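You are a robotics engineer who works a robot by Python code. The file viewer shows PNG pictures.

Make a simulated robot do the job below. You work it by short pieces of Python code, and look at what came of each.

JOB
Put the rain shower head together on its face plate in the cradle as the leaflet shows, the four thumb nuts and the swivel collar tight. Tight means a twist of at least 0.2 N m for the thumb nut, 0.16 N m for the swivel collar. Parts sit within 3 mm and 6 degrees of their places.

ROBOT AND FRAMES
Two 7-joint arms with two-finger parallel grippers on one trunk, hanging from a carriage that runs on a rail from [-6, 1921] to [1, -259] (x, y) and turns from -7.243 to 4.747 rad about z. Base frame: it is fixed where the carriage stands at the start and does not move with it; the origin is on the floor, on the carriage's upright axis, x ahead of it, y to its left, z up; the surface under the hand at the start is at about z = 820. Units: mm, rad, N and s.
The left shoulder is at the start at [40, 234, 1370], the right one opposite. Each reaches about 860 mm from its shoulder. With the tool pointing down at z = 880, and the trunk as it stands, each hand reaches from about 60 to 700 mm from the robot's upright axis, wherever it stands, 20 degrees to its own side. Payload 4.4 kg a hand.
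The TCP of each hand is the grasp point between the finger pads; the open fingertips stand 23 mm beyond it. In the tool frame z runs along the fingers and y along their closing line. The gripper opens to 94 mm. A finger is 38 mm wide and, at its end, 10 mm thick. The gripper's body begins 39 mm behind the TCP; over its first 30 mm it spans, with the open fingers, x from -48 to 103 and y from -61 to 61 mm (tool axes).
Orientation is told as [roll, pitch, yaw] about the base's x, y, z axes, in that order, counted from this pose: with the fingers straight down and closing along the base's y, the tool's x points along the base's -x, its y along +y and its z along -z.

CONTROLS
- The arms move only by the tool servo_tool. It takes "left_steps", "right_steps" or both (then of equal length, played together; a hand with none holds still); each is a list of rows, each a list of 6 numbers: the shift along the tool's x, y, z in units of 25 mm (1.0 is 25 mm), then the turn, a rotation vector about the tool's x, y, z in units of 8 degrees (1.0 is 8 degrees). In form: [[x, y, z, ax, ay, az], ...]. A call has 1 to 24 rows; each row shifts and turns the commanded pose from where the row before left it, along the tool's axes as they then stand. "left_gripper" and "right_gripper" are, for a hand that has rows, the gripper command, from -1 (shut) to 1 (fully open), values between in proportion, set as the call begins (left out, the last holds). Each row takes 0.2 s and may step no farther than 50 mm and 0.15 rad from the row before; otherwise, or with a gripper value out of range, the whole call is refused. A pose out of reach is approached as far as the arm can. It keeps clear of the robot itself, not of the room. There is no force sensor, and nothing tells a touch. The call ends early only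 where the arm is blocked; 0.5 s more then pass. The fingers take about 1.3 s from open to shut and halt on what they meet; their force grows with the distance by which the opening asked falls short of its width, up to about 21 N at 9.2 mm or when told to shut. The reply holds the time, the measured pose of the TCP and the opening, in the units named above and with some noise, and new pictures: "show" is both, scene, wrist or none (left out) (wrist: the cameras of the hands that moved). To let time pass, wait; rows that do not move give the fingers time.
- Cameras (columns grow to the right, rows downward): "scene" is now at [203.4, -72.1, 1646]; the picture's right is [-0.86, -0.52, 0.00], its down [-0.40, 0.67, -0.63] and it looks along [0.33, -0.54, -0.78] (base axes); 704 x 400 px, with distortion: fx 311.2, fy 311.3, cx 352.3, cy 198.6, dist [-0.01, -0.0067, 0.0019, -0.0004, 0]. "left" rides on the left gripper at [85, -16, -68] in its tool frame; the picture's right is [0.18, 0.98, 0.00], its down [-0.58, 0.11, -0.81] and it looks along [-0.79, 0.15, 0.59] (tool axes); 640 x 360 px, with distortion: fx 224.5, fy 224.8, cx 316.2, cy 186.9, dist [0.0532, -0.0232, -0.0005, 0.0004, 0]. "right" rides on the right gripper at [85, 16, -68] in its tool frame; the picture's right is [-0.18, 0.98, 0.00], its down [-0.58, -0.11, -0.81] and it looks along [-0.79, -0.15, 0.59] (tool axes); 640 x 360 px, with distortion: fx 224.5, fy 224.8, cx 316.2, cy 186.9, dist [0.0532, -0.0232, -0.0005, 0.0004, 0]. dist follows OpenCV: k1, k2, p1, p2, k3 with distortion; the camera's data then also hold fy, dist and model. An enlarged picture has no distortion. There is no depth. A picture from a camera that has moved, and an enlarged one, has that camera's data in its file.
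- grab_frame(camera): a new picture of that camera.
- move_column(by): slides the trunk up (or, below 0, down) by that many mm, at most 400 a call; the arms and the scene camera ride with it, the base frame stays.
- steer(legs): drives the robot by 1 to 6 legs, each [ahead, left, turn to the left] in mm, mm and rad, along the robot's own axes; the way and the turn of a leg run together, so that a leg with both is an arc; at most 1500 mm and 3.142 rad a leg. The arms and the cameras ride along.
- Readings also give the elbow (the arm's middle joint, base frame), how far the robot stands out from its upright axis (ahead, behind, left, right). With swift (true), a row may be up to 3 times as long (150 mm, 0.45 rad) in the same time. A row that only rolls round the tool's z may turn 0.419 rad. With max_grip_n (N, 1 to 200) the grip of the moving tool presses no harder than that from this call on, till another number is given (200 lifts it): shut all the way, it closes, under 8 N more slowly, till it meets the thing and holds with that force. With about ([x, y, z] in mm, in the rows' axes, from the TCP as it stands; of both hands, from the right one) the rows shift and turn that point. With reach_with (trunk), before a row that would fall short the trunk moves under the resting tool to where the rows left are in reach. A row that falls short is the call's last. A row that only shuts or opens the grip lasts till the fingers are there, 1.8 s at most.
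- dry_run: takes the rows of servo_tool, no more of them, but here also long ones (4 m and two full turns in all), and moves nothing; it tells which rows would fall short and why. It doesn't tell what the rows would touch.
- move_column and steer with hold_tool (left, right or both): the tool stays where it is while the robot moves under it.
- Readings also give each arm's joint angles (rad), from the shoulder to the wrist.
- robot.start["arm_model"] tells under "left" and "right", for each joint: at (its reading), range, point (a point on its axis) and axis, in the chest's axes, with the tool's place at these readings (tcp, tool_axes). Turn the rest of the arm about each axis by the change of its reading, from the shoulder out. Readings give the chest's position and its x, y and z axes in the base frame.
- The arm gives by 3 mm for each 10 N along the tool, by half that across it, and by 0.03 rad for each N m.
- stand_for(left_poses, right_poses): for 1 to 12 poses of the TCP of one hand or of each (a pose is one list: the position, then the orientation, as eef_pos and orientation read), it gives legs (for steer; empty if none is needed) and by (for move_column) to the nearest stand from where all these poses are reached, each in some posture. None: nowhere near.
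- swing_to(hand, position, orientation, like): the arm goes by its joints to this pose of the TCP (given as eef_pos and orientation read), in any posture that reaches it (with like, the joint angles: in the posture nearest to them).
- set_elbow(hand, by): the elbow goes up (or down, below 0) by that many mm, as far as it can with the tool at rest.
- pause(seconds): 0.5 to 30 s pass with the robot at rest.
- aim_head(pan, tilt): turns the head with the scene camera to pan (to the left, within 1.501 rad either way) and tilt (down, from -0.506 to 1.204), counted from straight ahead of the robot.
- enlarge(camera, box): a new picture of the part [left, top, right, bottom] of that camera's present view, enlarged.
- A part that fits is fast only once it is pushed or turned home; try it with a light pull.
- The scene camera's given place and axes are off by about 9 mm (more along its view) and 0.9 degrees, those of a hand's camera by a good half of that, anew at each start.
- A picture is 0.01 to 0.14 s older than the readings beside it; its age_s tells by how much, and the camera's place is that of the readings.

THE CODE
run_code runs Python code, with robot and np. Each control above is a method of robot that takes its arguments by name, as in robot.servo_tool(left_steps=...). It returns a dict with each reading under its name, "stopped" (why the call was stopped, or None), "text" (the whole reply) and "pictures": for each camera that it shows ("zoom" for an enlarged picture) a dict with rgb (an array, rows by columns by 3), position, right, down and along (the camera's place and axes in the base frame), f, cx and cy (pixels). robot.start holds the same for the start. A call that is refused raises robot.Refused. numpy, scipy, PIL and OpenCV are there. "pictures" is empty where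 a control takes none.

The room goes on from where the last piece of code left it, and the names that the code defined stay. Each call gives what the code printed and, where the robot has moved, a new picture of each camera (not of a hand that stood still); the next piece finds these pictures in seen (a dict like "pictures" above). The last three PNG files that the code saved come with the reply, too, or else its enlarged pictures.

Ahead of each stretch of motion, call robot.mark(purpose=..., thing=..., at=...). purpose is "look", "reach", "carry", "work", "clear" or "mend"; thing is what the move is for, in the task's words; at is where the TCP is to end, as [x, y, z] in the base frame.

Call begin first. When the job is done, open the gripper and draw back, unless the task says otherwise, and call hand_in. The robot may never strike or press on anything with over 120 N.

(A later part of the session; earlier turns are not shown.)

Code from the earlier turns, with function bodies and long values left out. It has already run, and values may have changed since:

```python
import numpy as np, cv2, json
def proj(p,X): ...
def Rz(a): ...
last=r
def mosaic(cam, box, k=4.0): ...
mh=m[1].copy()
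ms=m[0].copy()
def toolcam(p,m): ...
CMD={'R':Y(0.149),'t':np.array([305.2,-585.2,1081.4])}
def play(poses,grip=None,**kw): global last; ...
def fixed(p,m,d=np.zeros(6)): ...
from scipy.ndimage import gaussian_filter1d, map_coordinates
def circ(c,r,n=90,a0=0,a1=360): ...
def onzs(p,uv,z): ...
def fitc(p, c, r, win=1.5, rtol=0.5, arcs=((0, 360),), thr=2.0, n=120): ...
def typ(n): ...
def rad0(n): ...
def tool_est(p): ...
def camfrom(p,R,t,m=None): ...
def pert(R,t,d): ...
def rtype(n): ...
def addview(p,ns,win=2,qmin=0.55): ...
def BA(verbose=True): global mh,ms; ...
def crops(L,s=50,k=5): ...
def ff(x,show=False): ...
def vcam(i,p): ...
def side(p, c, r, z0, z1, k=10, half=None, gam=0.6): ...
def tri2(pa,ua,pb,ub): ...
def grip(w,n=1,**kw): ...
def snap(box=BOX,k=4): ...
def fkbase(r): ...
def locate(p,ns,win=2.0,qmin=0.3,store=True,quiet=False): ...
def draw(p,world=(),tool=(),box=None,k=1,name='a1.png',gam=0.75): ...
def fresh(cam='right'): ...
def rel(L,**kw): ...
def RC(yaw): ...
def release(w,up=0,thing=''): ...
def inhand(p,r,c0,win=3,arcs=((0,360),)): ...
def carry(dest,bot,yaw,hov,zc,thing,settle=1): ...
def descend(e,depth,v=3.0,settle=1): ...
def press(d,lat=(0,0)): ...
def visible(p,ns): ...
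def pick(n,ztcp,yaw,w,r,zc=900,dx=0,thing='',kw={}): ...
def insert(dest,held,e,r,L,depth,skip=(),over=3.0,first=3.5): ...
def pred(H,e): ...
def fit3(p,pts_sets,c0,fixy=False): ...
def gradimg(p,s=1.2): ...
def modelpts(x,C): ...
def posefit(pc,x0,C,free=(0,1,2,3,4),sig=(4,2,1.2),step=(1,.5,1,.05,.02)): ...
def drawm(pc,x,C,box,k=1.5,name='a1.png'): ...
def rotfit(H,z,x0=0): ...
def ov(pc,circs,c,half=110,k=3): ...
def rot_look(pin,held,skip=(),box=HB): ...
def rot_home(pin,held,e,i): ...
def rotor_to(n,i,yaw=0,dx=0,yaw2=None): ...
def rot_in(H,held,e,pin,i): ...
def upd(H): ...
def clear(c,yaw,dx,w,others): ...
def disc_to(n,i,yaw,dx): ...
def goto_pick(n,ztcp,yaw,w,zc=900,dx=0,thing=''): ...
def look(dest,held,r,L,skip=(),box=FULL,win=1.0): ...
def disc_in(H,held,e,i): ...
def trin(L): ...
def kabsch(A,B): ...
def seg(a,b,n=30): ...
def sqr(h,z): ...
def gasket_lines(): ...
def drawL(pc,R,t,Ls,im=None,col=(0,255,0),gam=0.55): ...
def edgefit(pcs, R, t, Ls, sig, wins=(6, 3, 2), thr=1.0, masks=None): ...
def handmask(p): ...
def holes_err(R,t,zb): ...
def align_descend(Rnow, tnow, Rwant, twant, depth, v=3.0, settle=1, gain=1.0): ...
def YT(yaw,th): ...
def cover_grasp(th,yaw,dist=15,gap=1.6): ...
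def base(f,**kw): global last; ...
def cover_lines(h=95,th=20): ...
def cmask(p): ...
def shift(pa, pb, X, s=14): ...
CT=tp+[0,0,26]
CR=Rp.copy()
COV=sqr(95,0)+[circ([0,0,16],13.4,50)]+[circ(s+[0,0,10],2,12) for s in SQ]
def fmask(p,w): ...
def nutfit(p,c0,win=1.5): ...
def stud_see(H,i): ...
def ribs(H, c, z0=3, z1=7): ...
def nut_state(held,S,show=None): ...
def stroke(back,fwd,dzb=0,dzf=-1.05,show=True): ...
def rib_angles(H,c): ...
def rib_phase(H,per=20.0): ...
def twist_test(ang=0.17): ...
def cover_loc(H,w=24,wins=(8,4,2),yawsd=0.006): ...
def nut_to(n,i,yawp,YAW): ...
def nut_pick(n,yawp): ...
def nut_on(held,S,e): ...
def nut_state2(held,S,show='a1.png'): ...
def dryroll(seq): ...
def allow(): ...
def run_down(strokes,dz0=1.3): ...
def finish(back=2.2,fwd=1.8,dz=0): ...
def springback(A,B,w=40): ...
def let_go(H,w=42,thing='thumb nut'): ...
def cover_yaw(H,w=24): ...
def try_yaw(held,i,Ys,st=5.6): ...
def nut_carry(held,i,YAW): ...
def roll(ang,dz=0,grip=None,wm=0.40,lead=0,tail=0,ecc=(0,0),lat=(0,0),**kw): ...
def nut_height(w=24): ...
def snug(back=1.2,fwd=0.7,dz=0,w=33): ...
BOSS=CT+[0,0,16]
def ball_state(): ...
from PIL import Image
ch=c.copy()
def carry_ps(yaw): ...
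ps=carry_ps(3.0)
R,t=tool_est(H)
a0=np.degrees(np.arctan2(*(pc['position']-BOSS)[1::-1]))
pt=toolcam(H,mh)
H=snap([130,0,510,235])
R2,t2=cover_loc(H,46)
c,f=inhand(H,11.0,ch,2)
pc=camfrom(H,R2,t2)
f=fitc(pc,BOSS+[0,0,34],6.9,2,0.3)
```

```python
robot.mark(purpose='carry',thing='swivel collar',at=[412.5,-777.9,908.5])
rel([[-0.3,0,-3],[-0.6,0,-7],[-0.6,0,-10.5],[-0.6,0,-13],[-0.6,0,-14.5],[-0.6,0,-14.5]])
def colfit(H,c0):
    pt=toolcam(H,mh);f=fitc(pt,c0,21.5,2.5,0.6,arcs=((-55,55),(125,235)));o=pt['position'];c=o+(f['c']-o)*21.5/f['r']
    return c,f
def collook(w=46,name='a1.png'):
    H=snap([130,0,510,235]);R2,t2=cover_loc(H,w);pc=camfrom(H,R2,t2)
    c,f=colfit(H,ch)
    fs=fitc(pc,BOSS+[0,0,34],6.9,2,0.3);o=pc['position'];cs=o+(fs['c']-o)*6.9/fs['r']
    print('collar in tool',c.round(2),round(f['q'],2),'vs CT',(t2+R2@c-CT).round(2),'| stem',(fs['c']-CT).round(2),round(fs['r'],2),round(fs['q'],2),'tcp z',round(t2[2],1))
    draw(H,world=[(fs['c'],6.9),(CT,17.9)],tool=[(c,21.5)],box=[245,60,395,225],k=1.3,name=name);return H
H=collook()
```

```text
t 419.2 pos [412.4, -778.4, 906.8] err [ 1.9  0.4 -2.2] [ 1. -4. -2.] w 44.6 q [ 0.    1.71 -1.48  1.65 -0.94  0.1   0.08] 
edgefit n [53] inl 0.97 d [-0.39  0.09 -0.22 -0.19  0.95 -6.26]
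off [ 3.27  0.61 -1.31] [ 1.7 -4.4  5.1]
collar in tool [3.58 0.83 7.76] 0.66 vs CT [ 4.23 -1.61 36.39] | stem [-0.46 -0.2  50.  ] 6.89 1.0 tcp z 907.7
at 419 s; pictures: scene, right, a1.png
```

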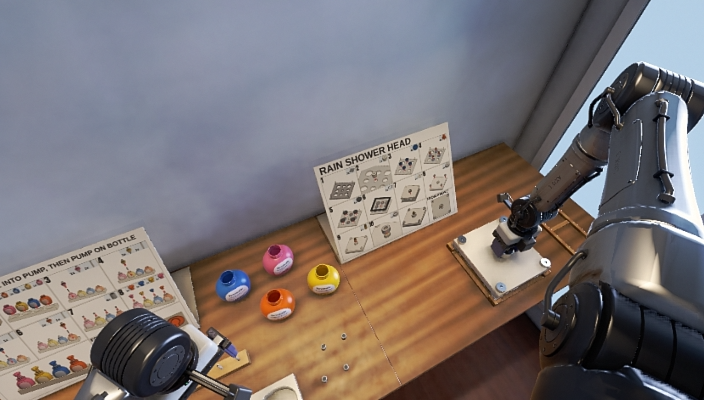

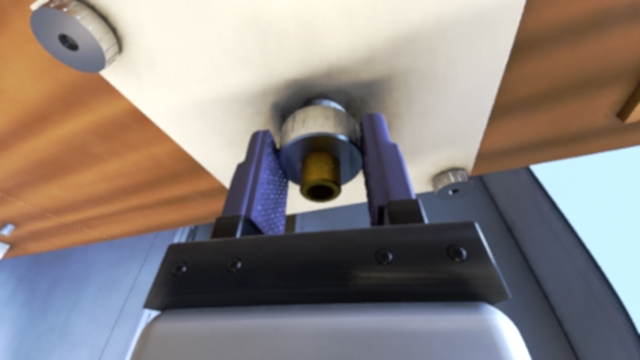

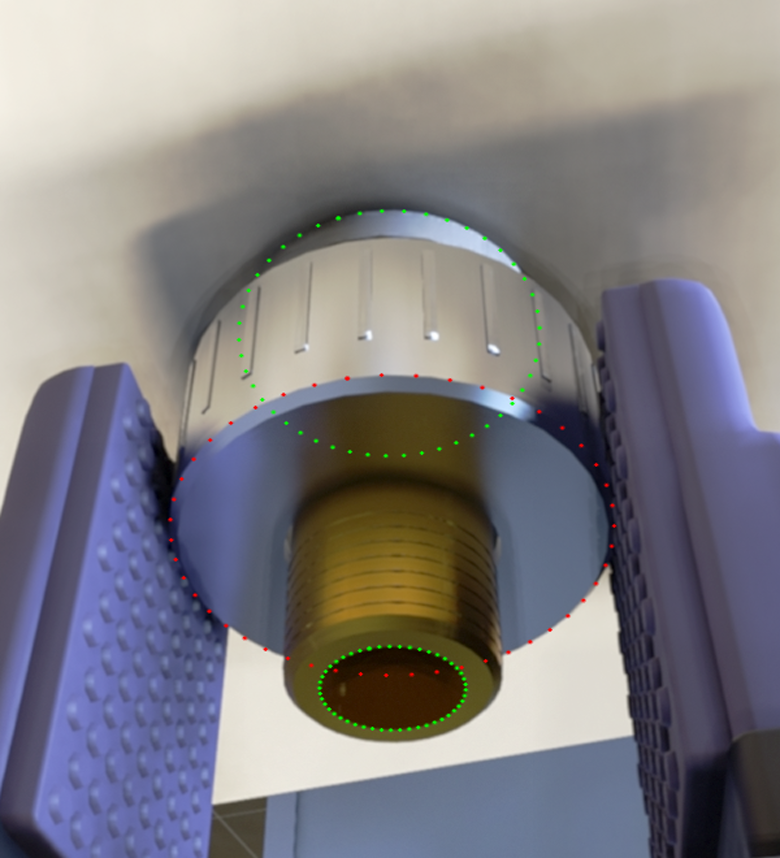

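```python
def colfit(H,c0,win=0.9):
    # chamfer's inner (21.5) and outer (22.5, 1 mm lower) edges + outline; search along axis through known lateral place
    pt=toolcam(H,mh);f=fitc(pt,c0,21.5,win,0.0,arcs=((-55,55),(125,160),(200,235)));return f['c'],f
Hprev=H
c,f=colfit(H,ch);print(c.round(2),f['q'])
robot.mark(purpose='carry',thing='swivel collar',at=[412.5,-777.9,904.5])
rel([[0,0,-1.5],[0,0,-3],[0,0,-3],[0,0,-3]])
H=collook()
```

```text
[0.06 0.22 9.82] 0.5901639344262295
t 420.1 pos [412.9, -777.9, 904.5] err [ 2.4  0.9 -1.5] [ 2.  1. -1.] w 44.6 q [-0.    1.7  -1.48  1.64 -0.94  0.11  0.09] 
edgefit n [52] inl 0.91 d [-0.83  0.43 -0.48 -0.12  1.71 -0.69]
off [ 3.55  0.7  -1.22] [ 2.2 -1.6 -0.1]
collar in tool [0.29 0.31 9.82] 0.82 vs CT [ 1.3  -0.55 31.41] | stem [-0.37 -0.3  50.  ] 6.93 1.0 tcp z 904.8
at 420 s; pictures: scene, a1.png
```

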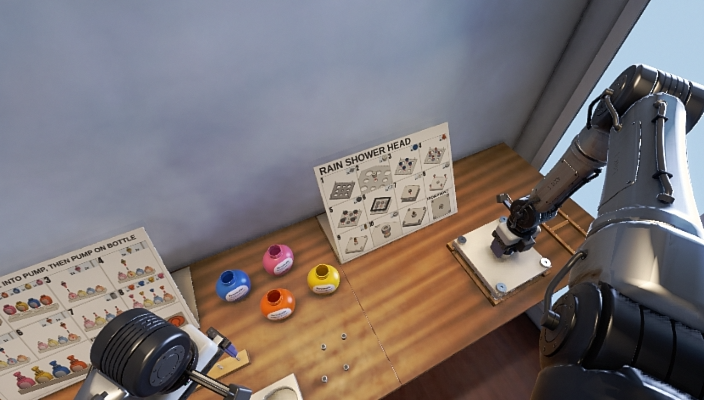

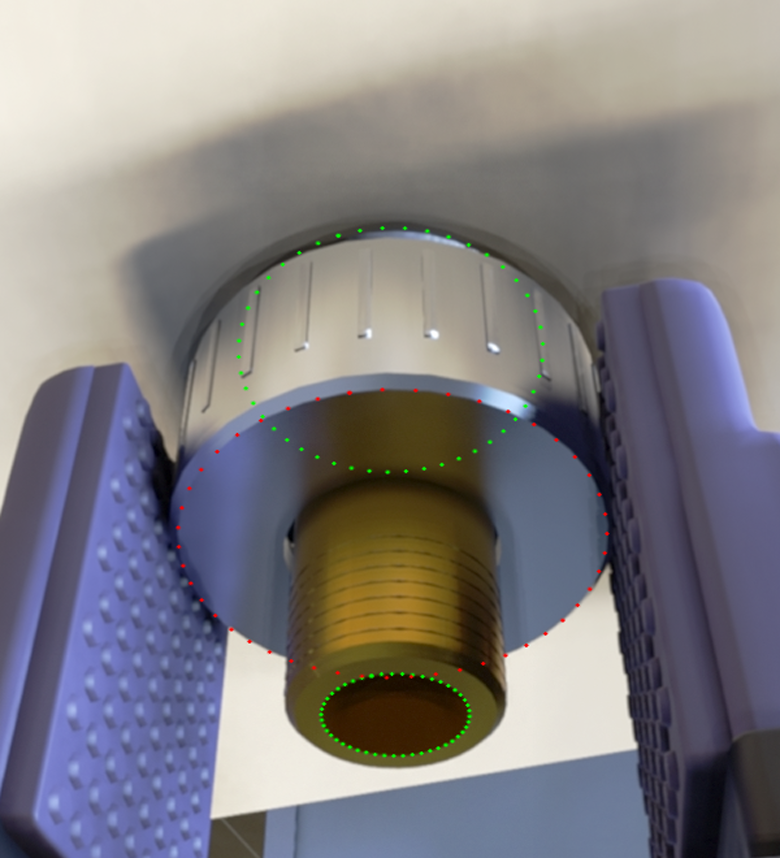

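```python
robot.mark(purpose='work',thing='swivel collar',at=[412.5,-777.9,902.0])
print(allow())
R_,t_=CMD['R'].copy(),CMD['t'].copy()
ang=4.6;w=np.r_[0.35,np.ones(11),0.5];cs=np.cumsum(w)/w.sum();print(ang/w.sum())
ps=[(R_,t_+[-0.4,0,-1.8])]+[(R_@Rz(ang*s),t_+[-0.7,0,-1.8-1.2*s]) for s in cs]
# the first row shifts only; the rolls carry a small feed
play(ps+[ps[-1]],0,max_grip_n=11,swift=True)
print(allow())
H=collook()
```

```text
[5.061, -3.316]
0.3881856540084388
t 423.2 pos [412.4, -776.3, 903.2] err [2.6 2.5 0.2] [8. 1. 3.] w 45.1 q [-0.9   1.76 -0.75  1.63  0.96  0.12  2.91] 
[0.349, -6.283]
edgefit n [56] inl 0.94 d [  0.46   0.75  -0.48   2.45   0.07 -22.34]
off [3.01 1.7  0.36] [ 7.1  0.1 26. ]
collar in tool [0.08 0.47 9.82] 0.56 vs CT [ 0.26  0.93 29.99] | stem [-1.00e-02 -1.24e+00  5.00e+01] 6.89 1.0 tcp z 903.4
at 423 s; pictures: scene, right, a1.png
```

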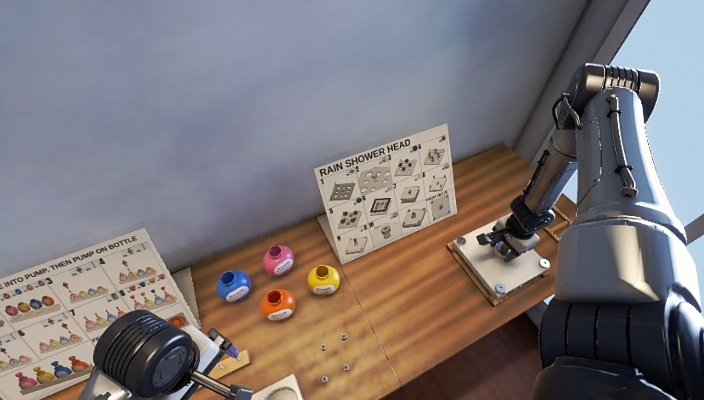

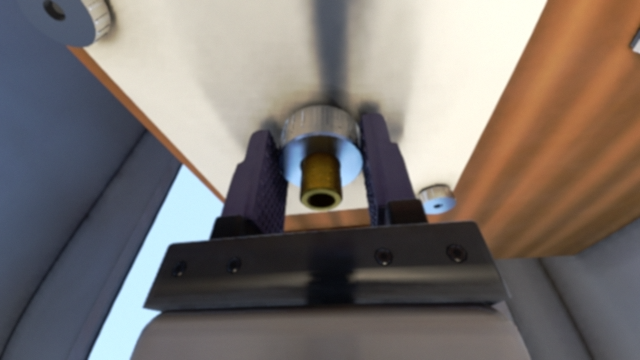

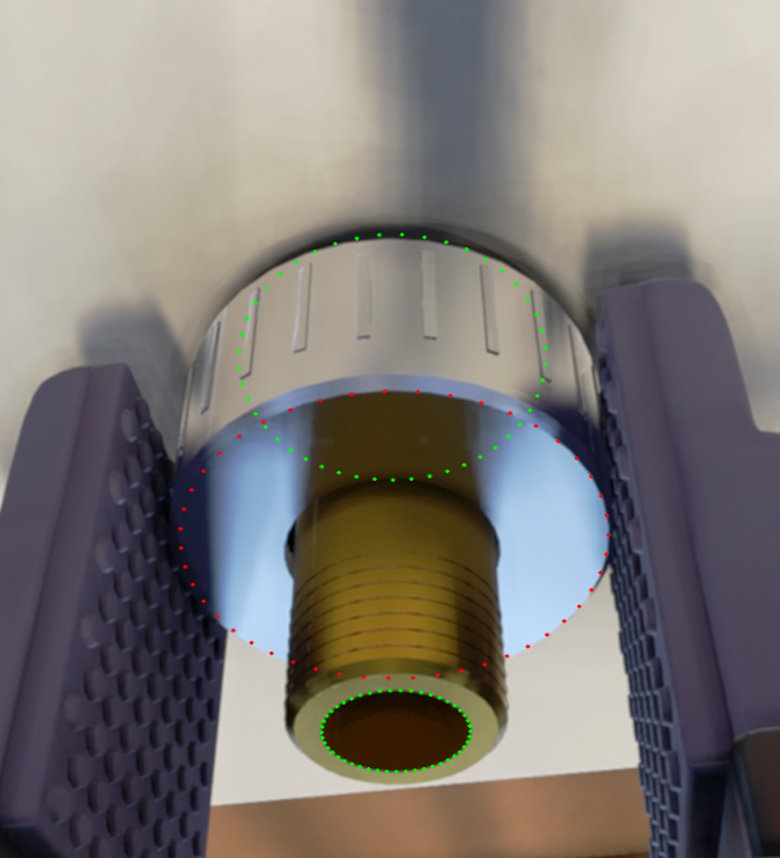

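```python
S=mosaic('scene',[435,205,565,312],6);Sf=fixed(S,ms)
im=(255*(S['rgb']/255.)**0.8).astype(np.uint8)
for L in COV[:5]:
    for u,v in proj(Sf,L@CR.T+CT)[::3]: cv2.circle(im,(int(u*16),int(v*16)),10,(0,255,0),-1,cv2.LINE_AA,4)
Image.fromarray(im).save('a1.png')
Ls=[L@CR.T for L in COV[:5]]
Ra,ta=edgefit([Sf],np.eye(3),CT,Ls,np.r_[2,2,.2,.001,.001,.03],wins=(8,4,2))
draw(H,world=[],name=None)
im=(255*(H['rgb']/255.)**0.75).astype(np.uint8)
pc=camfrom(H,H['R'],H['t'])
for L in COV[:5]:
    X=L@CR.T+CT;ok=(X-pc['position'])@pc['along']>5
    for u,v in proj(pc,X[ok]):
        if abs(u)<3000 and abs(v)<3000: cv2.circle(im,(int(u*16),int(v*16)),20,(0,255,0),-1,cv2.LINE_AA,4)
Image.fromarray(im).save('a2.png')
```

```text
edgefit n [242] inl 0.85 d [-0.59  1.25  0.02 -1.19  0.05 -2.54]
at 423 s; pictures: a1.png, a2.png
```

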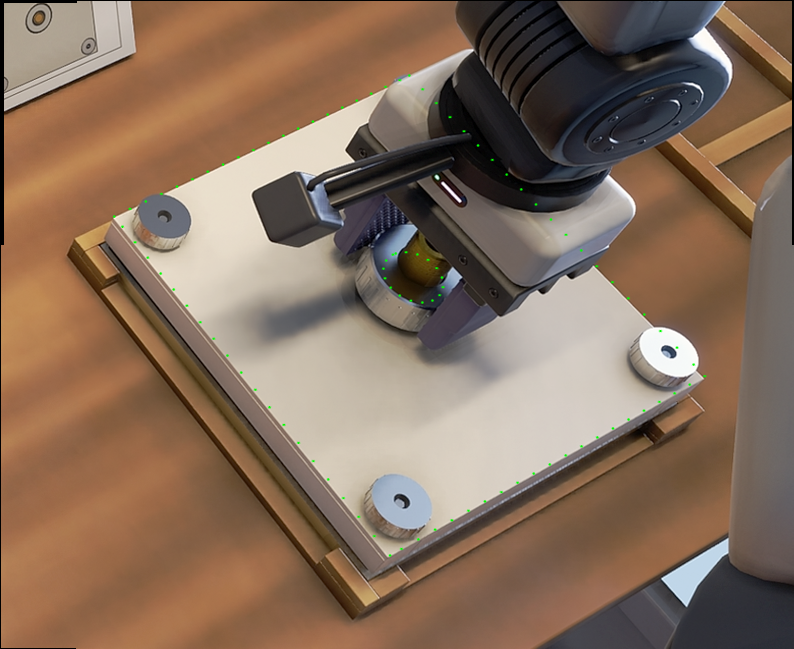

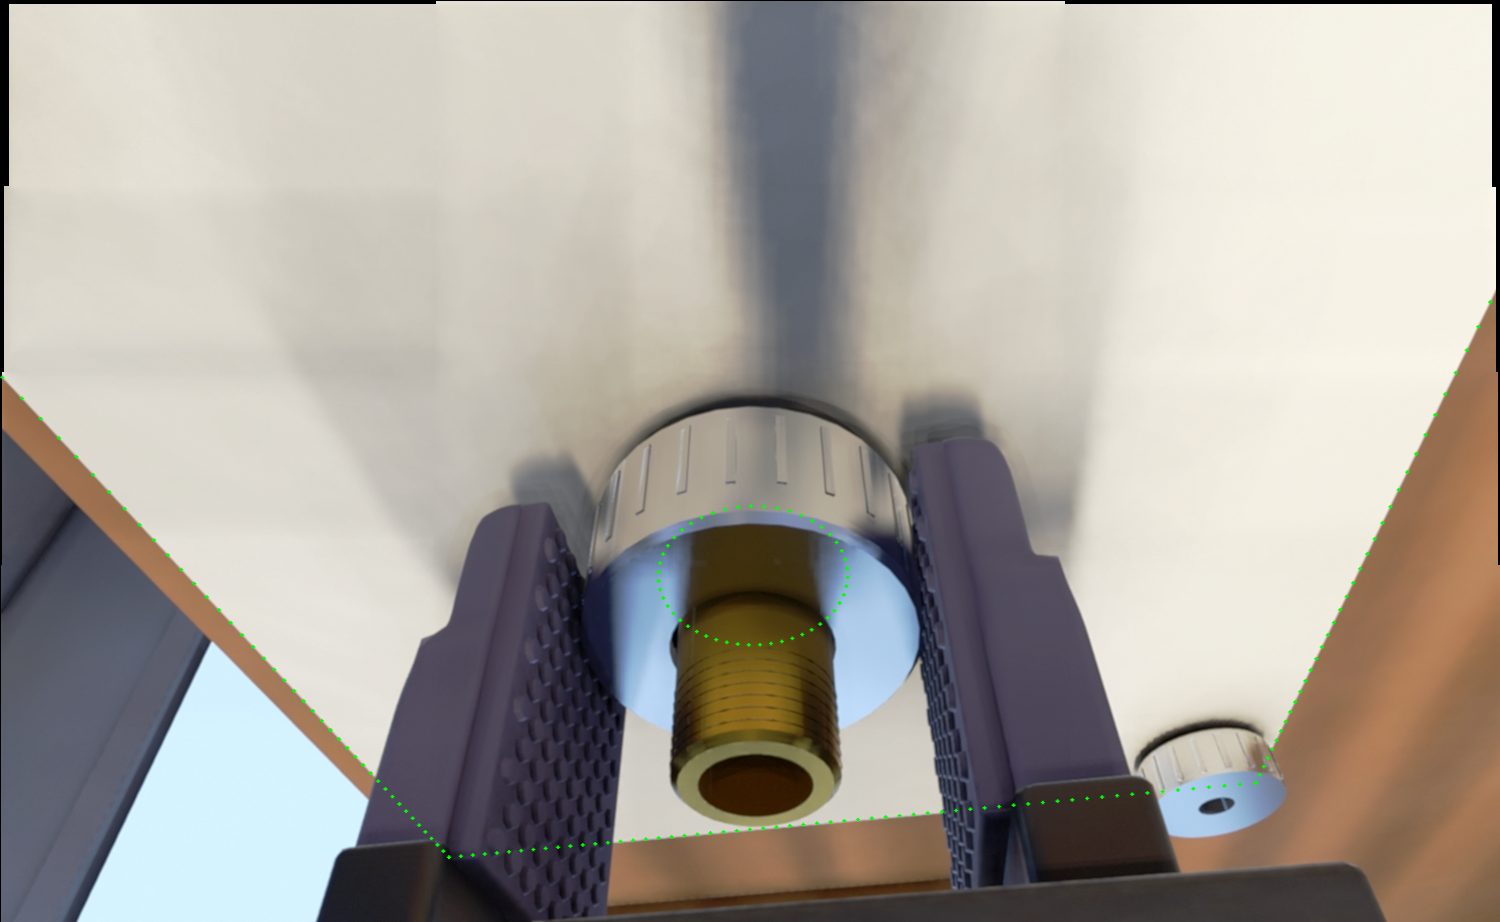

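```python
def colfit2(H,z0):
    # collar top in the tool frame, held between the pads: lateral place near (0.2,0.35); find z by the chamfer's inner edge
    pt=toolcam(H,mh);f=fitc(pt,np.array([0.2,0.35,z0]),21.5,1.0,0.0,arcs=((-55,55),(125,160),(200,235)));return f['c'],f
def crib(H,c):
    a=np.linspace(-50,50,401);pt=toolcam(H,mh);o=0
    for z in np.linspace(6,13,12):
        uv=proj(pt,circ(c+[0,0,z],22.6,401,-50,50)).astype(np.float32);o=o+cv2.remap(H['rgb'],uv[None,:,0],uv[None,:,1],cv2.INTER_LINEAR)[0].mean(1)
    g=gaussian_filter1d(np.abs(np.gradient(gaussian_filter1d(o/12,1.0))),6);g=g-gaussian_filter1d(g,40)
    return a,g
a,g=crib(H,ch)
for per in(12,15,16.36,18,20): z=(g*np.exp(2j*np.pi*a/per)).sum();print(per,round(abs(z)/np.abs(g).sum(),2),round((np.angle(z)/2/np.pi*per)%per,1))
robot.mark(purpose='work',thing='swivel collar',at=[412.5,-777.9,900.0])
roll(-5.8,0,grip=56,lead=1,lat=(-0.3,-0.5))
print(allow())
A=snap([130,0,510,235]);R2,t2=cover_loc(A,56);pc=camfrom(A,R2,t2)
fs=fitc(pc,BOSS+[0,0,34],6.9,2,0.3);print('stem',(fs['c']-CT).round(2),round(fs['r'],2),'tcp',(t2-CT).round(2))
fc=fitc(pc,CT+[0,0,30],21.5,1.0,0.3);print('collar',(fc['c']-CT).round(2),round(fc['r'],2),fc['q'])
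draw(A,world=[(fs['c'],6.9),(fc['c'],21.5)],box=[245,60,395,225],k=1.3,name='a1.png');
```

```text
12 0.3 10.0
15 0.7 3.7
16.36 0.2 5.8
18 0.38 11.6
20 0.25 11.8
t 427.5 pos [410.5, -777.8, 900.1] err [ 1.   1.5 -2.9] [-3.  2.  5.] w 56.3 q [ 0.23  1.7  -1.68  1.64 -1.16  0.14 -0.94] 
[6.109, -2.094]
edgefit n [21] inl 1.0 d [-0.15  0.06  0.05 -0.12  0.06 -1.39]
off [ 1.77  1.17 -1.77] [-2.6  1.3  6.6]
stem [-0.25 -0.1  50.  ] 6.86 tcp [-1.74 -0.25 37.68]
collar [ 0.51  1.42 30.  ] 21.52 0.5916666666666667
at 427 s; pictures: scene, right, a1.png
```

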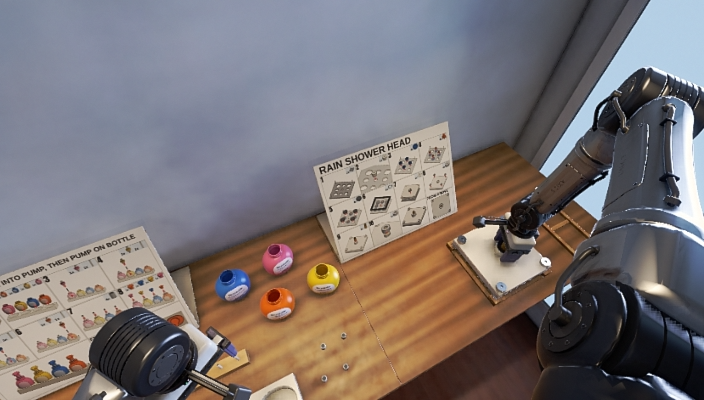

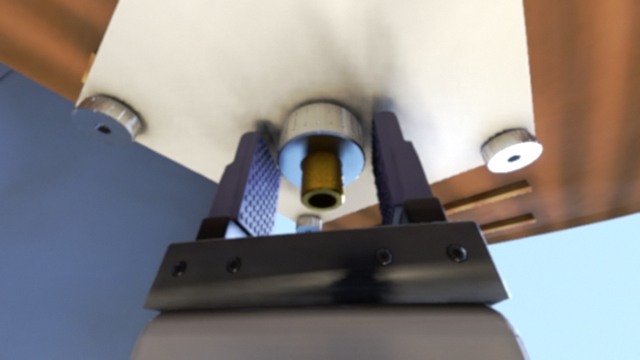

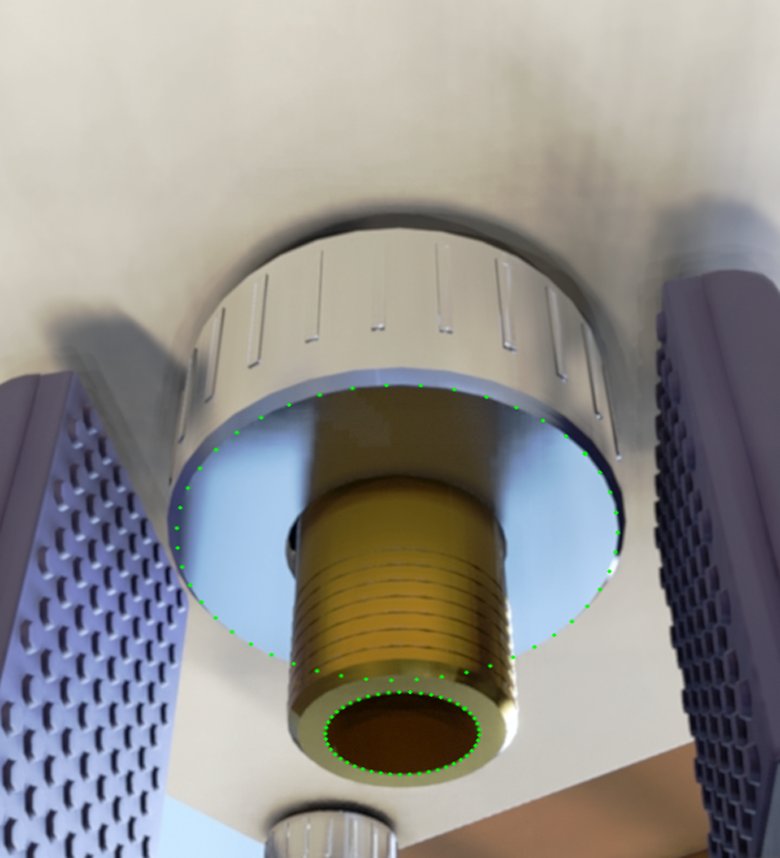

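```python
def colz(H,w,z0,show=True):
    R2,t2=cover_loc(H,w);pc=camfrom(H,R2,t2);o=pc['position']
    fs=fitc(pc,BOSS+[0,0,34],6.9,2.5,0.3);ax=fs['c'][:2]
    v=o[:2]-ax;a0=np.degrees(np.arctan2(v[1],v[0]));best=None
    for z in np.arange(z0-2.5,z0+1.1,0.5):
        f=fitc(pc,np.r_[ax,CT[2]+z],21.5,0.5,0.0,arcs=((a0-55,a0+55),(a0+115,a0+150),(a0-150,a0-115)))
        if f is None: continue
        s=f['q']-0.1*np.linalg.norm(f['c'][:2]-ax)
        if best is None or s>best[0]: best=(s,f)
    f=best[1];k=(v@v)/((o[:2]-f['c'][:2])@v);c=o+(f['c']-o)*k
    print('stem',(fs['c']-CT).round(2),round(fs['r'],2),'collar top',(c-CT).round(2),round(f['q'],2),'tcp',(t2-CT).round(2))
    ct=R2.T@(c-t2);a,g=crib(H,ct);z=(g*np.exp(2j*np.pi*a/15)).sum();ph=(np.angle(z)/2/np.pi*15)%15;print('ribs',round(ph,1),round(abs(z)/np.abs(g).sum(),2))
    H['ph']=ph;H['cz']=c[2]-CT[2]
    return draw(H,world=[(fs['c'],6.9),(c,21.5)],box=[245,60,395,225],k=1.0,name='a1.png' if show else None)
colz(A,56,29.5,False)
R_,t_=CMD['R'].copy(),CMD['t'].copy()
play([(R_,t_+[1.2,0,0])],0,max_grip_n=11)
print(last['right_grip_width'])
```

```text
edgefit n [21] inl 1.0 d [-0.15  0.06  0.05 -0.12  0.06 -1.39]
off [ 1.77  1.17 -1.77] [-2.6  1.3  6.6]
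stem [-0.25 -0.1  50.  ] 6.86 collar top [-0.61  0.19 28.02] 0.51 tcp [-1.74 -0.25 37.68]
ribs 5.8 0.69
t 428.5 pos [412.3, -777.6, 901.6] err [ 1.6  1.7 -1.4] [-2.  3.  0.] w 45.4 q [ 0.23  1.7  -1.68  1.64 -1.15  0.14 -0.94] 
45.4
at 429 s; pictures: scene, right
```

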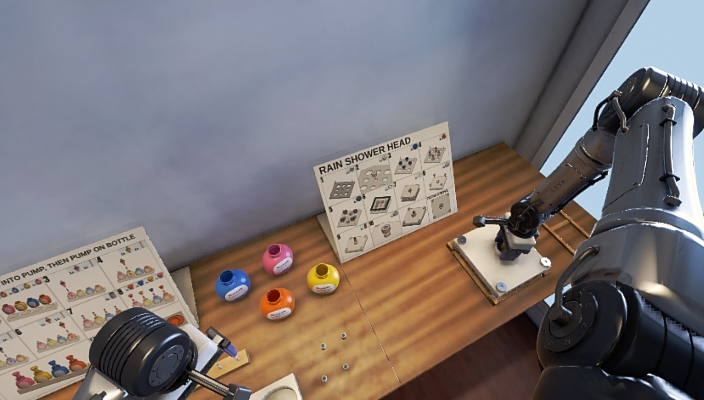

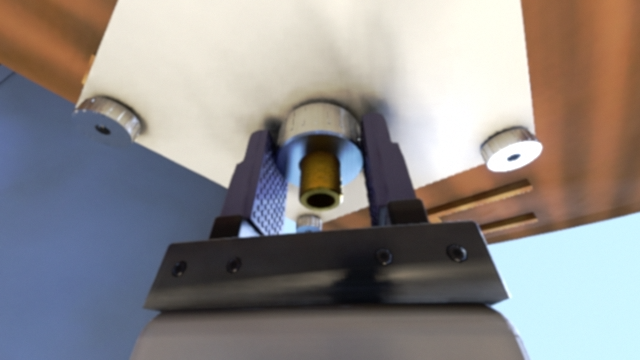

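```python
A=snap([130,0,510,235]);colz(A,46,29.0,False)
robot.mark(purpose='work',thing='swivel collar',at=[412.5,-777.9,900.0])
roll(5.9,-1.6,grip=0,tail=1,max_grip_n=11)
print(allow())
B=snap([130,0,510,235]);colz(B,46,28.0);
```

```text
edgefit n [26] inl 0.97 d [-0.2   0.81 -0.15  0.13  0.34  0.35]
off [ 1.58  0.64 -1.52] [-1.8  2.5  1.1]
stem [ 0.05 -0.31 50.  ] 6.88 collar top [-3.100e-01 -2.000e-02  2.807e+01] 0.56 tcp [-0.73 -0.78 37.92]
ribs 5.4 0.73
t 432.1 pos [412.3, -778.3, 898.8] err [ 1.6  1.  -2.6] [-1. -2. -3.] w 45.4 q [-0.9   1.76 -0.76  1.63  1.02  0.11  2.96] 
[0.349, -6.283]
edgefit n [50] inl 0.95 d [  0.26   0.37  -0.96  -0.5    0.05 -10.76]
off [ 2.05  1.6  -1.28] [-0.8 -2.5  8.4]
stem [ 0.09  0.23 50.  ] 6.88 collar top [-0.34  0.36 26.16] 0.48 tcp [-0.27  0.19 36.57]
ribs 5.3 0.72
at 432 s; pictures: scene, right, a1.png
```

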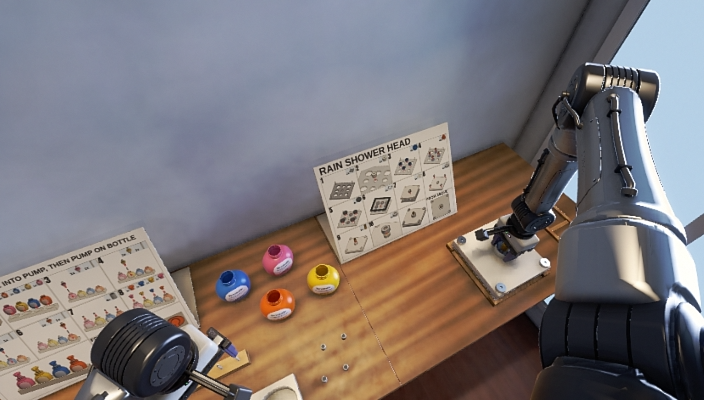

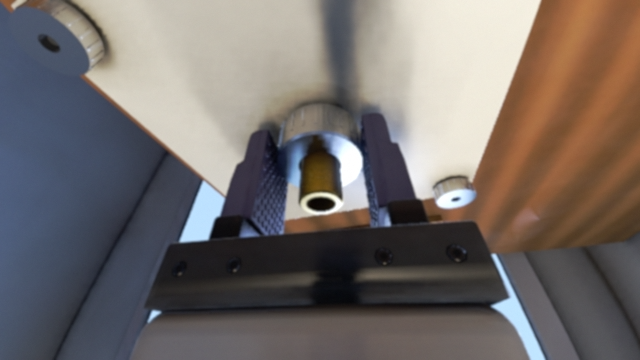

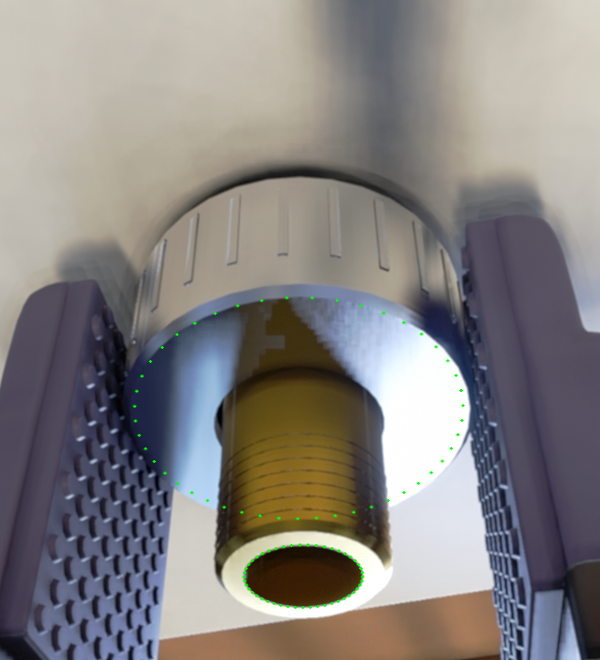

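```python
robot.mark(purpose='work',thing='swivel collar',at=[412.5,-777.9,897.5])
roll(-5.9,0,grip=56,lead=1,lat=(0.3,0.2))
print(allow())
grip(0,max_grip_n=11)
A=snap([130,0,510,235]);colz(A,46,26.5,False)
roll(5.9,-1.9,grip=0,tail=1,max_grip_n=11,lat=(-0.3,-0.2))
print(allow())
B=snap([130,0,510,235]);colz(B,46,25.0);
```

```text
t 436.4 pos [412.5, -776.1, 899.1] err [ 1.5  3.  -2.3] [-0. -0.  5.] w 56.3 q [ 0.13  1.69 -1.6   1.63 -1.08  0.12 -1.  ] 
[6.109, -2.094]
t 437.5 pos [412.4, -776.0, 899.1] err [ 1.4  3.1 -2.3] [-1.  0. -2.] w 45.1 q [ 0.13  1.69 -1.59  1.63 -1.08  0.12 -0.99] 
edgefit n [25] inl 0.97 d [-0.04  0.58 -0.66  0.13  0.18  0.06]
off [ 2.01  1.45 -1.76] [-1.  -0.  -0.4]
stem [ 0.17 -0.2  50.  ] 6.92 collar top [-0.12  0.03 26.26] 0.49 tcp [-0.    0.23 36.08]
ribs 13.3 0.68
t 441.2 pos [411.7, -777.8, 897.0] err [ 1.   1.5 -2.5] [ 0.  1. -4.] w 45.1 q [-0.9   1.76 -0.75  1.63  0.96  0.11  3.01] 
[0.349, -6.283]
edgefit n [50] inl 0.88 d [-0.77 -0.57 -0.63 -1.62 -0.15 -5.07]
off [ 2.51  2.17 -1.57] [2.  1.6 1.8]
stem [ 0.56  0.63 50.  ] 6.9 collar top [ 0.16  0.75 24.85] 0.48 tcp [ 0.2   0.76 34.38]
ribs 13.5 0.69
at 441 s; pictures: scene, a1.png
```

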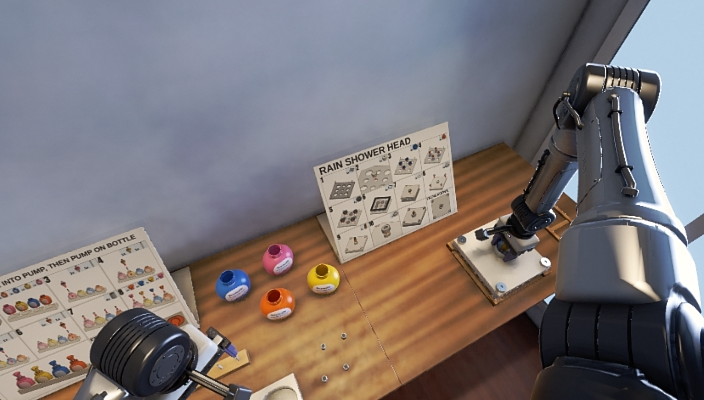

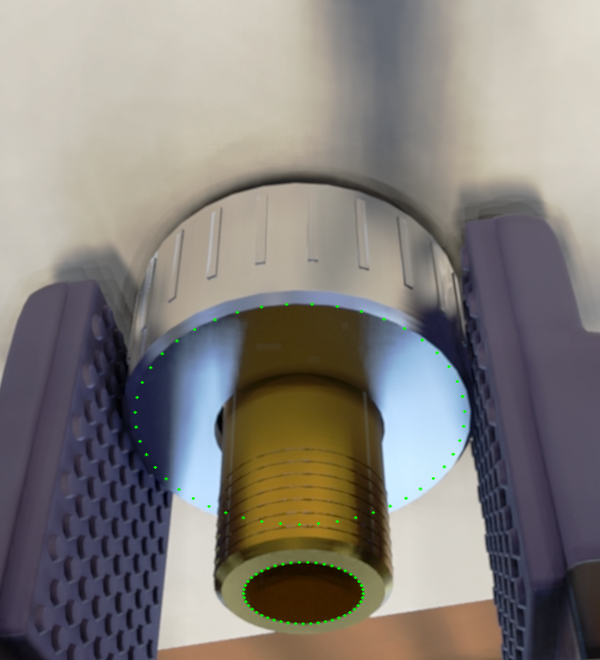

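```python
robot.mark(purpose='work',thing='swivel collar',at=[412.5,-777.9,896.0])
roll(-5.9,0,grip=56,lead=1,lat=(0.2,-0.2))
grip(0,max_grip_n=11)
A=snap([130,0,510,235]);colz(A,46,25.0,False)
roll(3.0,-0.85,grip=0,tail=1,max_grip_n=11)
print(allow())
B=snap([130,0,510,235]);colz(B,46,24.5);
```

```text
t 445.4 pos [411.7, -777.8, 896.7] err [ 0.8  1.7 -2.8] [-3.  2.  5.] w 56.4 q [ 0.13  1.69 -1.6   1.63 -1.1   0.13 -0.98] 
t 446.5 pos [411.3, -777.8, 896.6] err [ 0.4  1.7 -2.9] [-4.  2. -4.] w 45.3 q [ 0.13  1.69 -1.59  1.63 -1.1   0.13 -0.98] 
edgefit n [26] inl 1.0 d [-0.09  0.5  -0.24 -0.12  0.17 -1.94]
off [ 1.07  1.17 -2.3 ] [-4.4  2.   0.3]
stem [-2.2e-01 -3.0e-02  5.0e+01] 6.86 collar top [-0.58  0.26 25.36] 0.54 tcp [-1.04 -0.45 33.65]
ribs 6.9 0.71
t 448.8 pos [412.3, -776.2, 897.1] err [ 1.4  3.3 -1.5] [ 0.  1. -8.] w 45.3 q [-0.57  1.69 -0.99  1.61 -0.23  0.06  1.23] 
[3.142, -5.061]
edgefit n [24] inl 0.93 d [-0.77  0.44  0.02  5.53  0.32 -1.09]
off [ 2.57  3.   -2.11] [-5.3  1.  -5.9]
stem [ 0.36  0.55 50.  ] 6.89 collar top [-0.09  0.83 24.94] 0.61 tcp [ 0.46  1.38 32.99]
ribs 5.4 0.67
at 449 s; pictures: scene, right, a1.png
```

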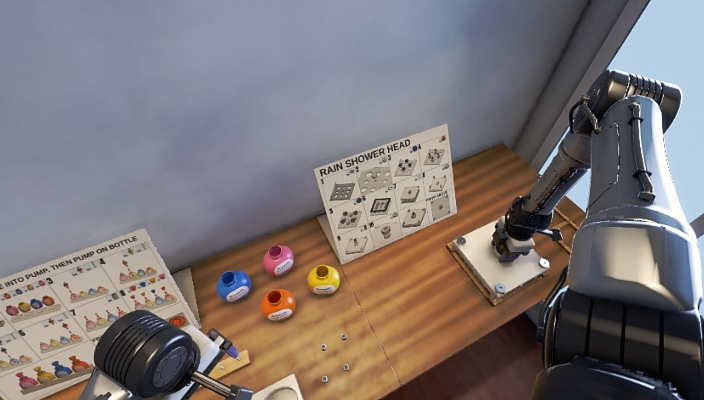

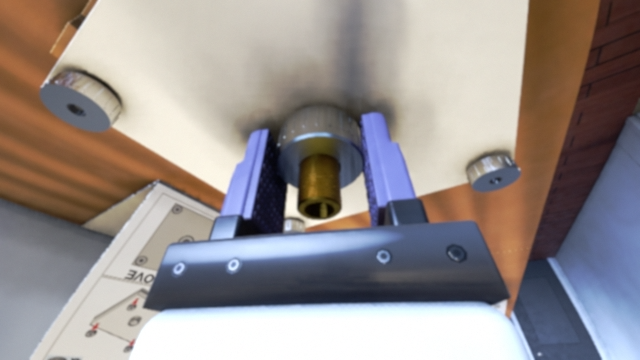

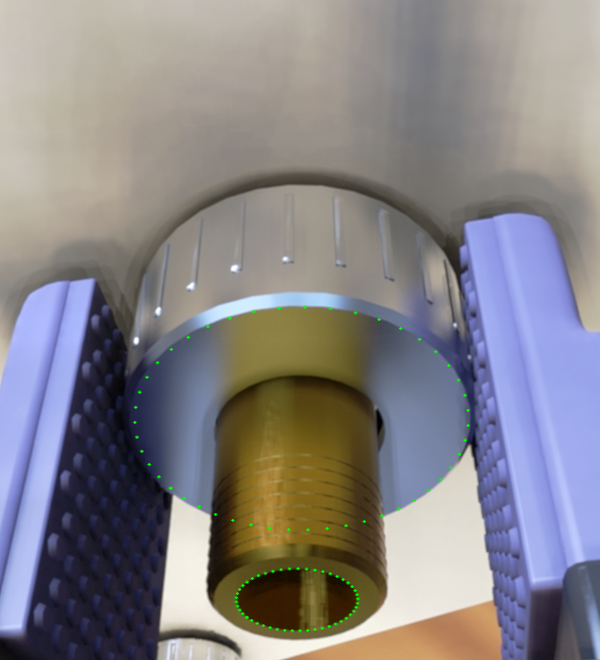

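```python
def cmp(A,B,name='a1.png',box=[270,95,372,180],k=1.8):
    ia,ib=[draw(p,box=box,k=k,name=None) for p in(A,B)];h=min(ia.shape[0],ib.shape[0]);w=min(ia.shape[1],ib.shape[1])
    Image.fromarray(np.vstack([ia[:h//2,:w],ib[:h//2,:w]])).save(name)
    for p in(A,B):
        c,f=colfit2(p,8.5);a,g=crib(p,c);z=(g*np.exp(2j*np.pi*a/15)).sum();print(c.round(2),round(f['q'],2),round((np.angle(z)/2/np.pi*15)%15,2))
cmp(A,B)
```

```text
[ 0.66 -0.05  8.5 ] 0.54 7.09
[ 0.63 -0.03  8.5 ] 0.54 6.53
at 449 s; pictures: a1.png
```

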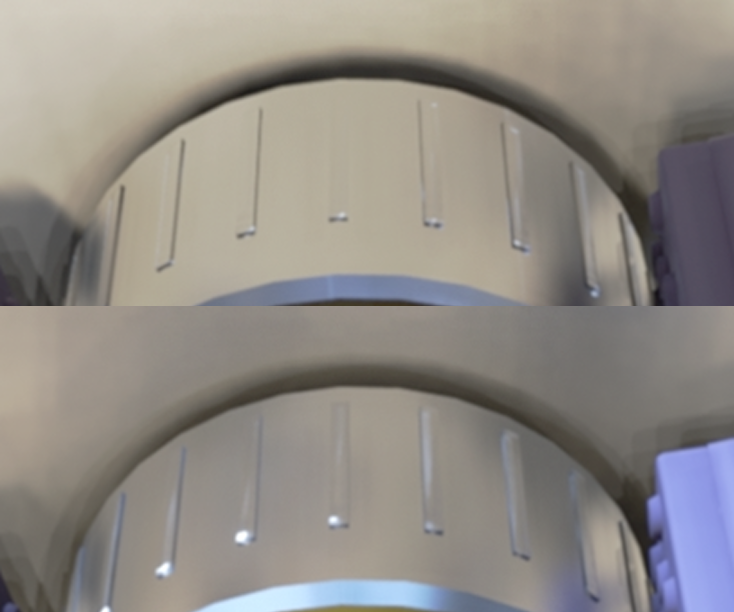

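```python
robot.mark(purpose='work',thing='swivel collar',at=[412.5,-777.9,895.5])
roll(2.9,-0.85,grip=0,tail=1,max_grip_n=11,lat=(0,-0.3))
print(allow())
B=snap([130,0,510,235]);colz(B,46,24.0,False);cmp(A,B)
```

```text
t 450.9 pos [412.8, -778.8, 894.8] err [ 1.9  1.  -3. ] [ 0.  1. -4.] w 45.3 q [-1.06  1.76 -0.62  1.61  1.11  0.13  2.88] 
[0.175, -6.283]
edgefit n [48] inl 0.94 d [ -0.32  -0.04  -0.77  -0.52   0.04 -17.89]
off [ 2.09  1.39 -1.66] [ 0.6 -0.6 14.3]
stem [ 0.3  -0.73 50.  ] 6.91 collar top [-0.14 -0.6  23.35] 0.51 tcp [-3.000e-02 -5.300e-01  3.259e+01]
ribs 6.7 0.71
[ 0.66 -0.05  8.5 ] 0.54 7.09
[0.59 0.01 8.5 ] 0.56 6.84
at 451 s; pictures: scene, right, a1.png
```

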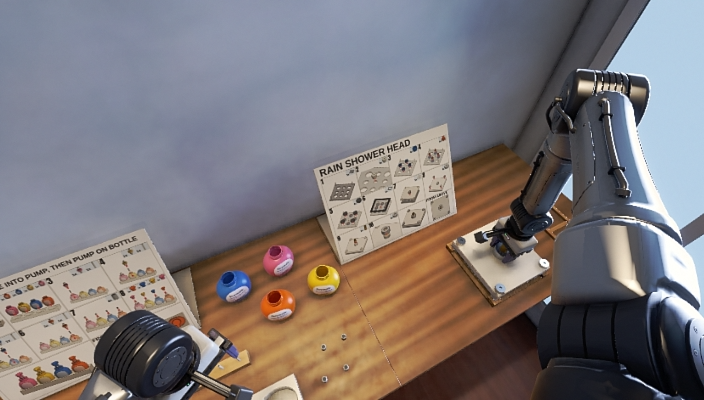

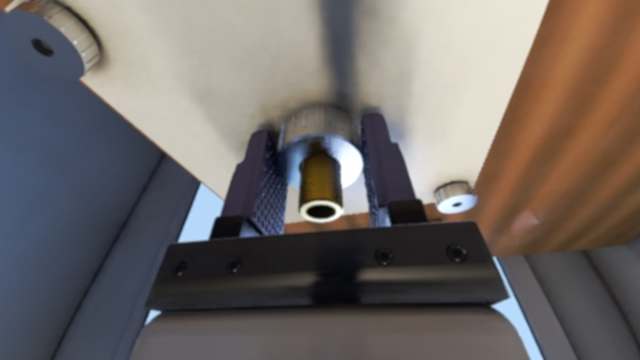

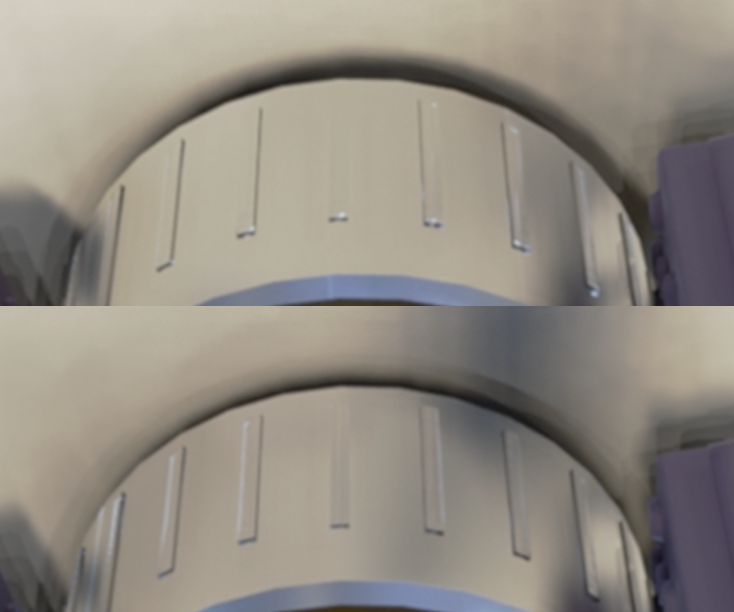

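```python
robot.mark(purpose='work',thing='swivel collar',at=[412.5,-777.9,894.5])
roll(-5.5,0,grip=56,lead=1,lat=(0.2,0.2))
grip(0,max_grip_n=11)
A=snap([130,0,510,235]);colz(A,46,24.0,False)
roll(3.2,-0.8,grip=0,tail=1,max_grip_n=11,lat=(-0.2,-0.3))
print(allow())
B=snap([130,0,510,235]);colz(B,46,23.5,False);cmp(A,B)
```

```text
t 454.9 pos [412.7, -779.1, 894.8] err [ 1.6  0.5 -3. ] [-4.  1.  2.] w 56.4 q [-0.08  1.67 -1.41  1.61 -0.94  0.1  -0.72] 
t 456.2 pos [411.0, -776.8, 895.7] err [-0.1  2.8 -2.1] [-1.  5.  2.] w 45.2 q [-0.08  1.67 -1.41  1.61 -0.94  0.1  -0.72] 
edgefit n [41] inl 0.94 d [-0.33  1.1  -0.17  0.43  1.9  -1.92]
off [ 1.3   1.48 -1.94] [-1.6  2.8  5.2]
stem [ 0.06 -0.26 50.  ] 6.94 collar top [-0.1   0.05 24.09] 0.56 tcp [-0.61 -0.24 32.3 ]
ribs 7.1 0.67
t 458.5 pos [411.6, -777.7, 895.3] err [ 0.7  2.2 -1.7] [1. 3. 7.] w 45.1 q [-0.74  1.68 -0.83  1.59  0.    0.07  1.59] 
[2.443, -5.76]
edgefit n [48] inl 0.93 d [  0.1    1.35  -0.03   0.05  -1.34 -12.15]
off [ 0.35  0.37 -1.84] [ 0.9  3.9 19.3]
stem [ 0.58 -0.54 50.  ] 6.91 collar top [ 0.38 -0.12 22.84] 0.59 tcp [-1.76 -1.65 31.61]
ribs 1.3 0.59
[ 0.58 -0.07  8.5 ] 0.51 7.61
[-0.49  0.2   8.5 ] 0.41 2.67
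at 458 s; pictures: scene, right, a1.png
```

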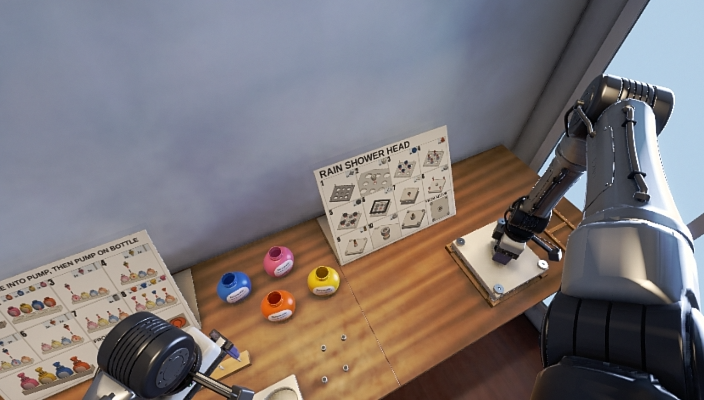

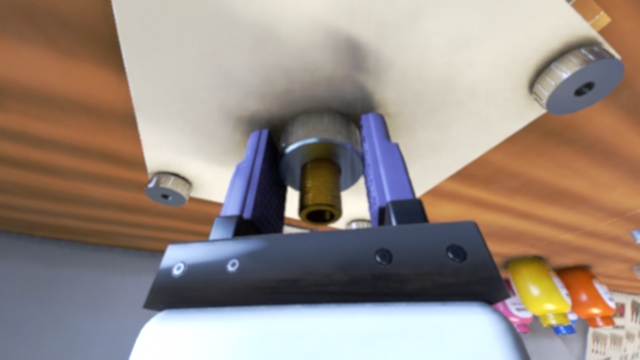

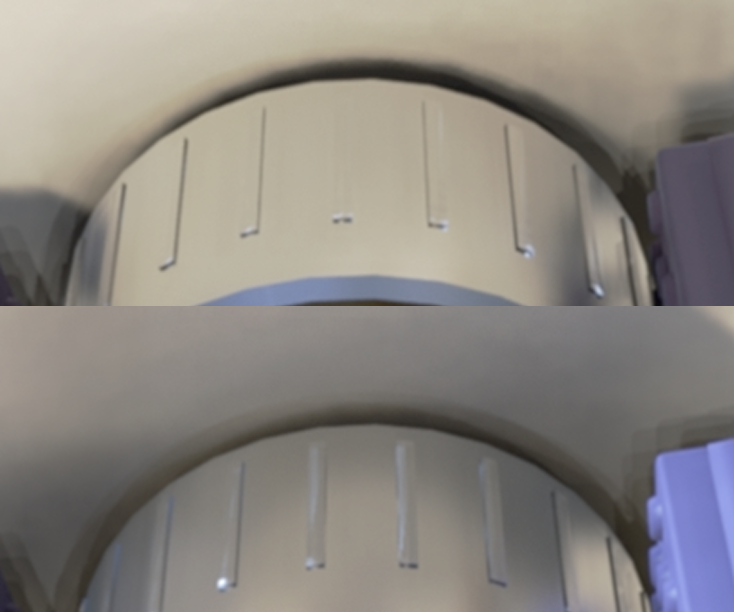

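```python
H=snap([40,0,600,235])
tq,Hr=let_go(H,60,'swivel collar')
print(H['r']['right_orientation'],Hr['r']['right_orientation'])
colz(Hr,60,23.5);
```

```text
t 459.3 pos [413.4, -777.0, 894.4] err [ 2.5  2.9 -2.6] [ 1.  2. -1.] w 60.3 q [-0.76  1.68 -0.81  1.59  0.    0.07  1.6 ] 
spring-back [  1.9   0.6   0.1   1.1  -1.1 -10.5] 81 0.62 joints -8 twist about 0.08 Nm
[0.003, 0.002, 0.607] [0.002, 0.001, 0.599]
edgefit n [64] inl 0.9 d [-0.02  0.93 -0.75 -0.01 -0.8  -8.22]
off [ 2.75  1.17 -1.78] [0.  3.2 8. ]
stem [ 1.29 -0.32 50.  ] 6.92 collar top [ 1.09  0.1  22.77] 0.48 tcp [ 0.64 -0.85 31.67]
ribs 0.2 0.58
at 459 s; pictures: scene, right, a1.png
```

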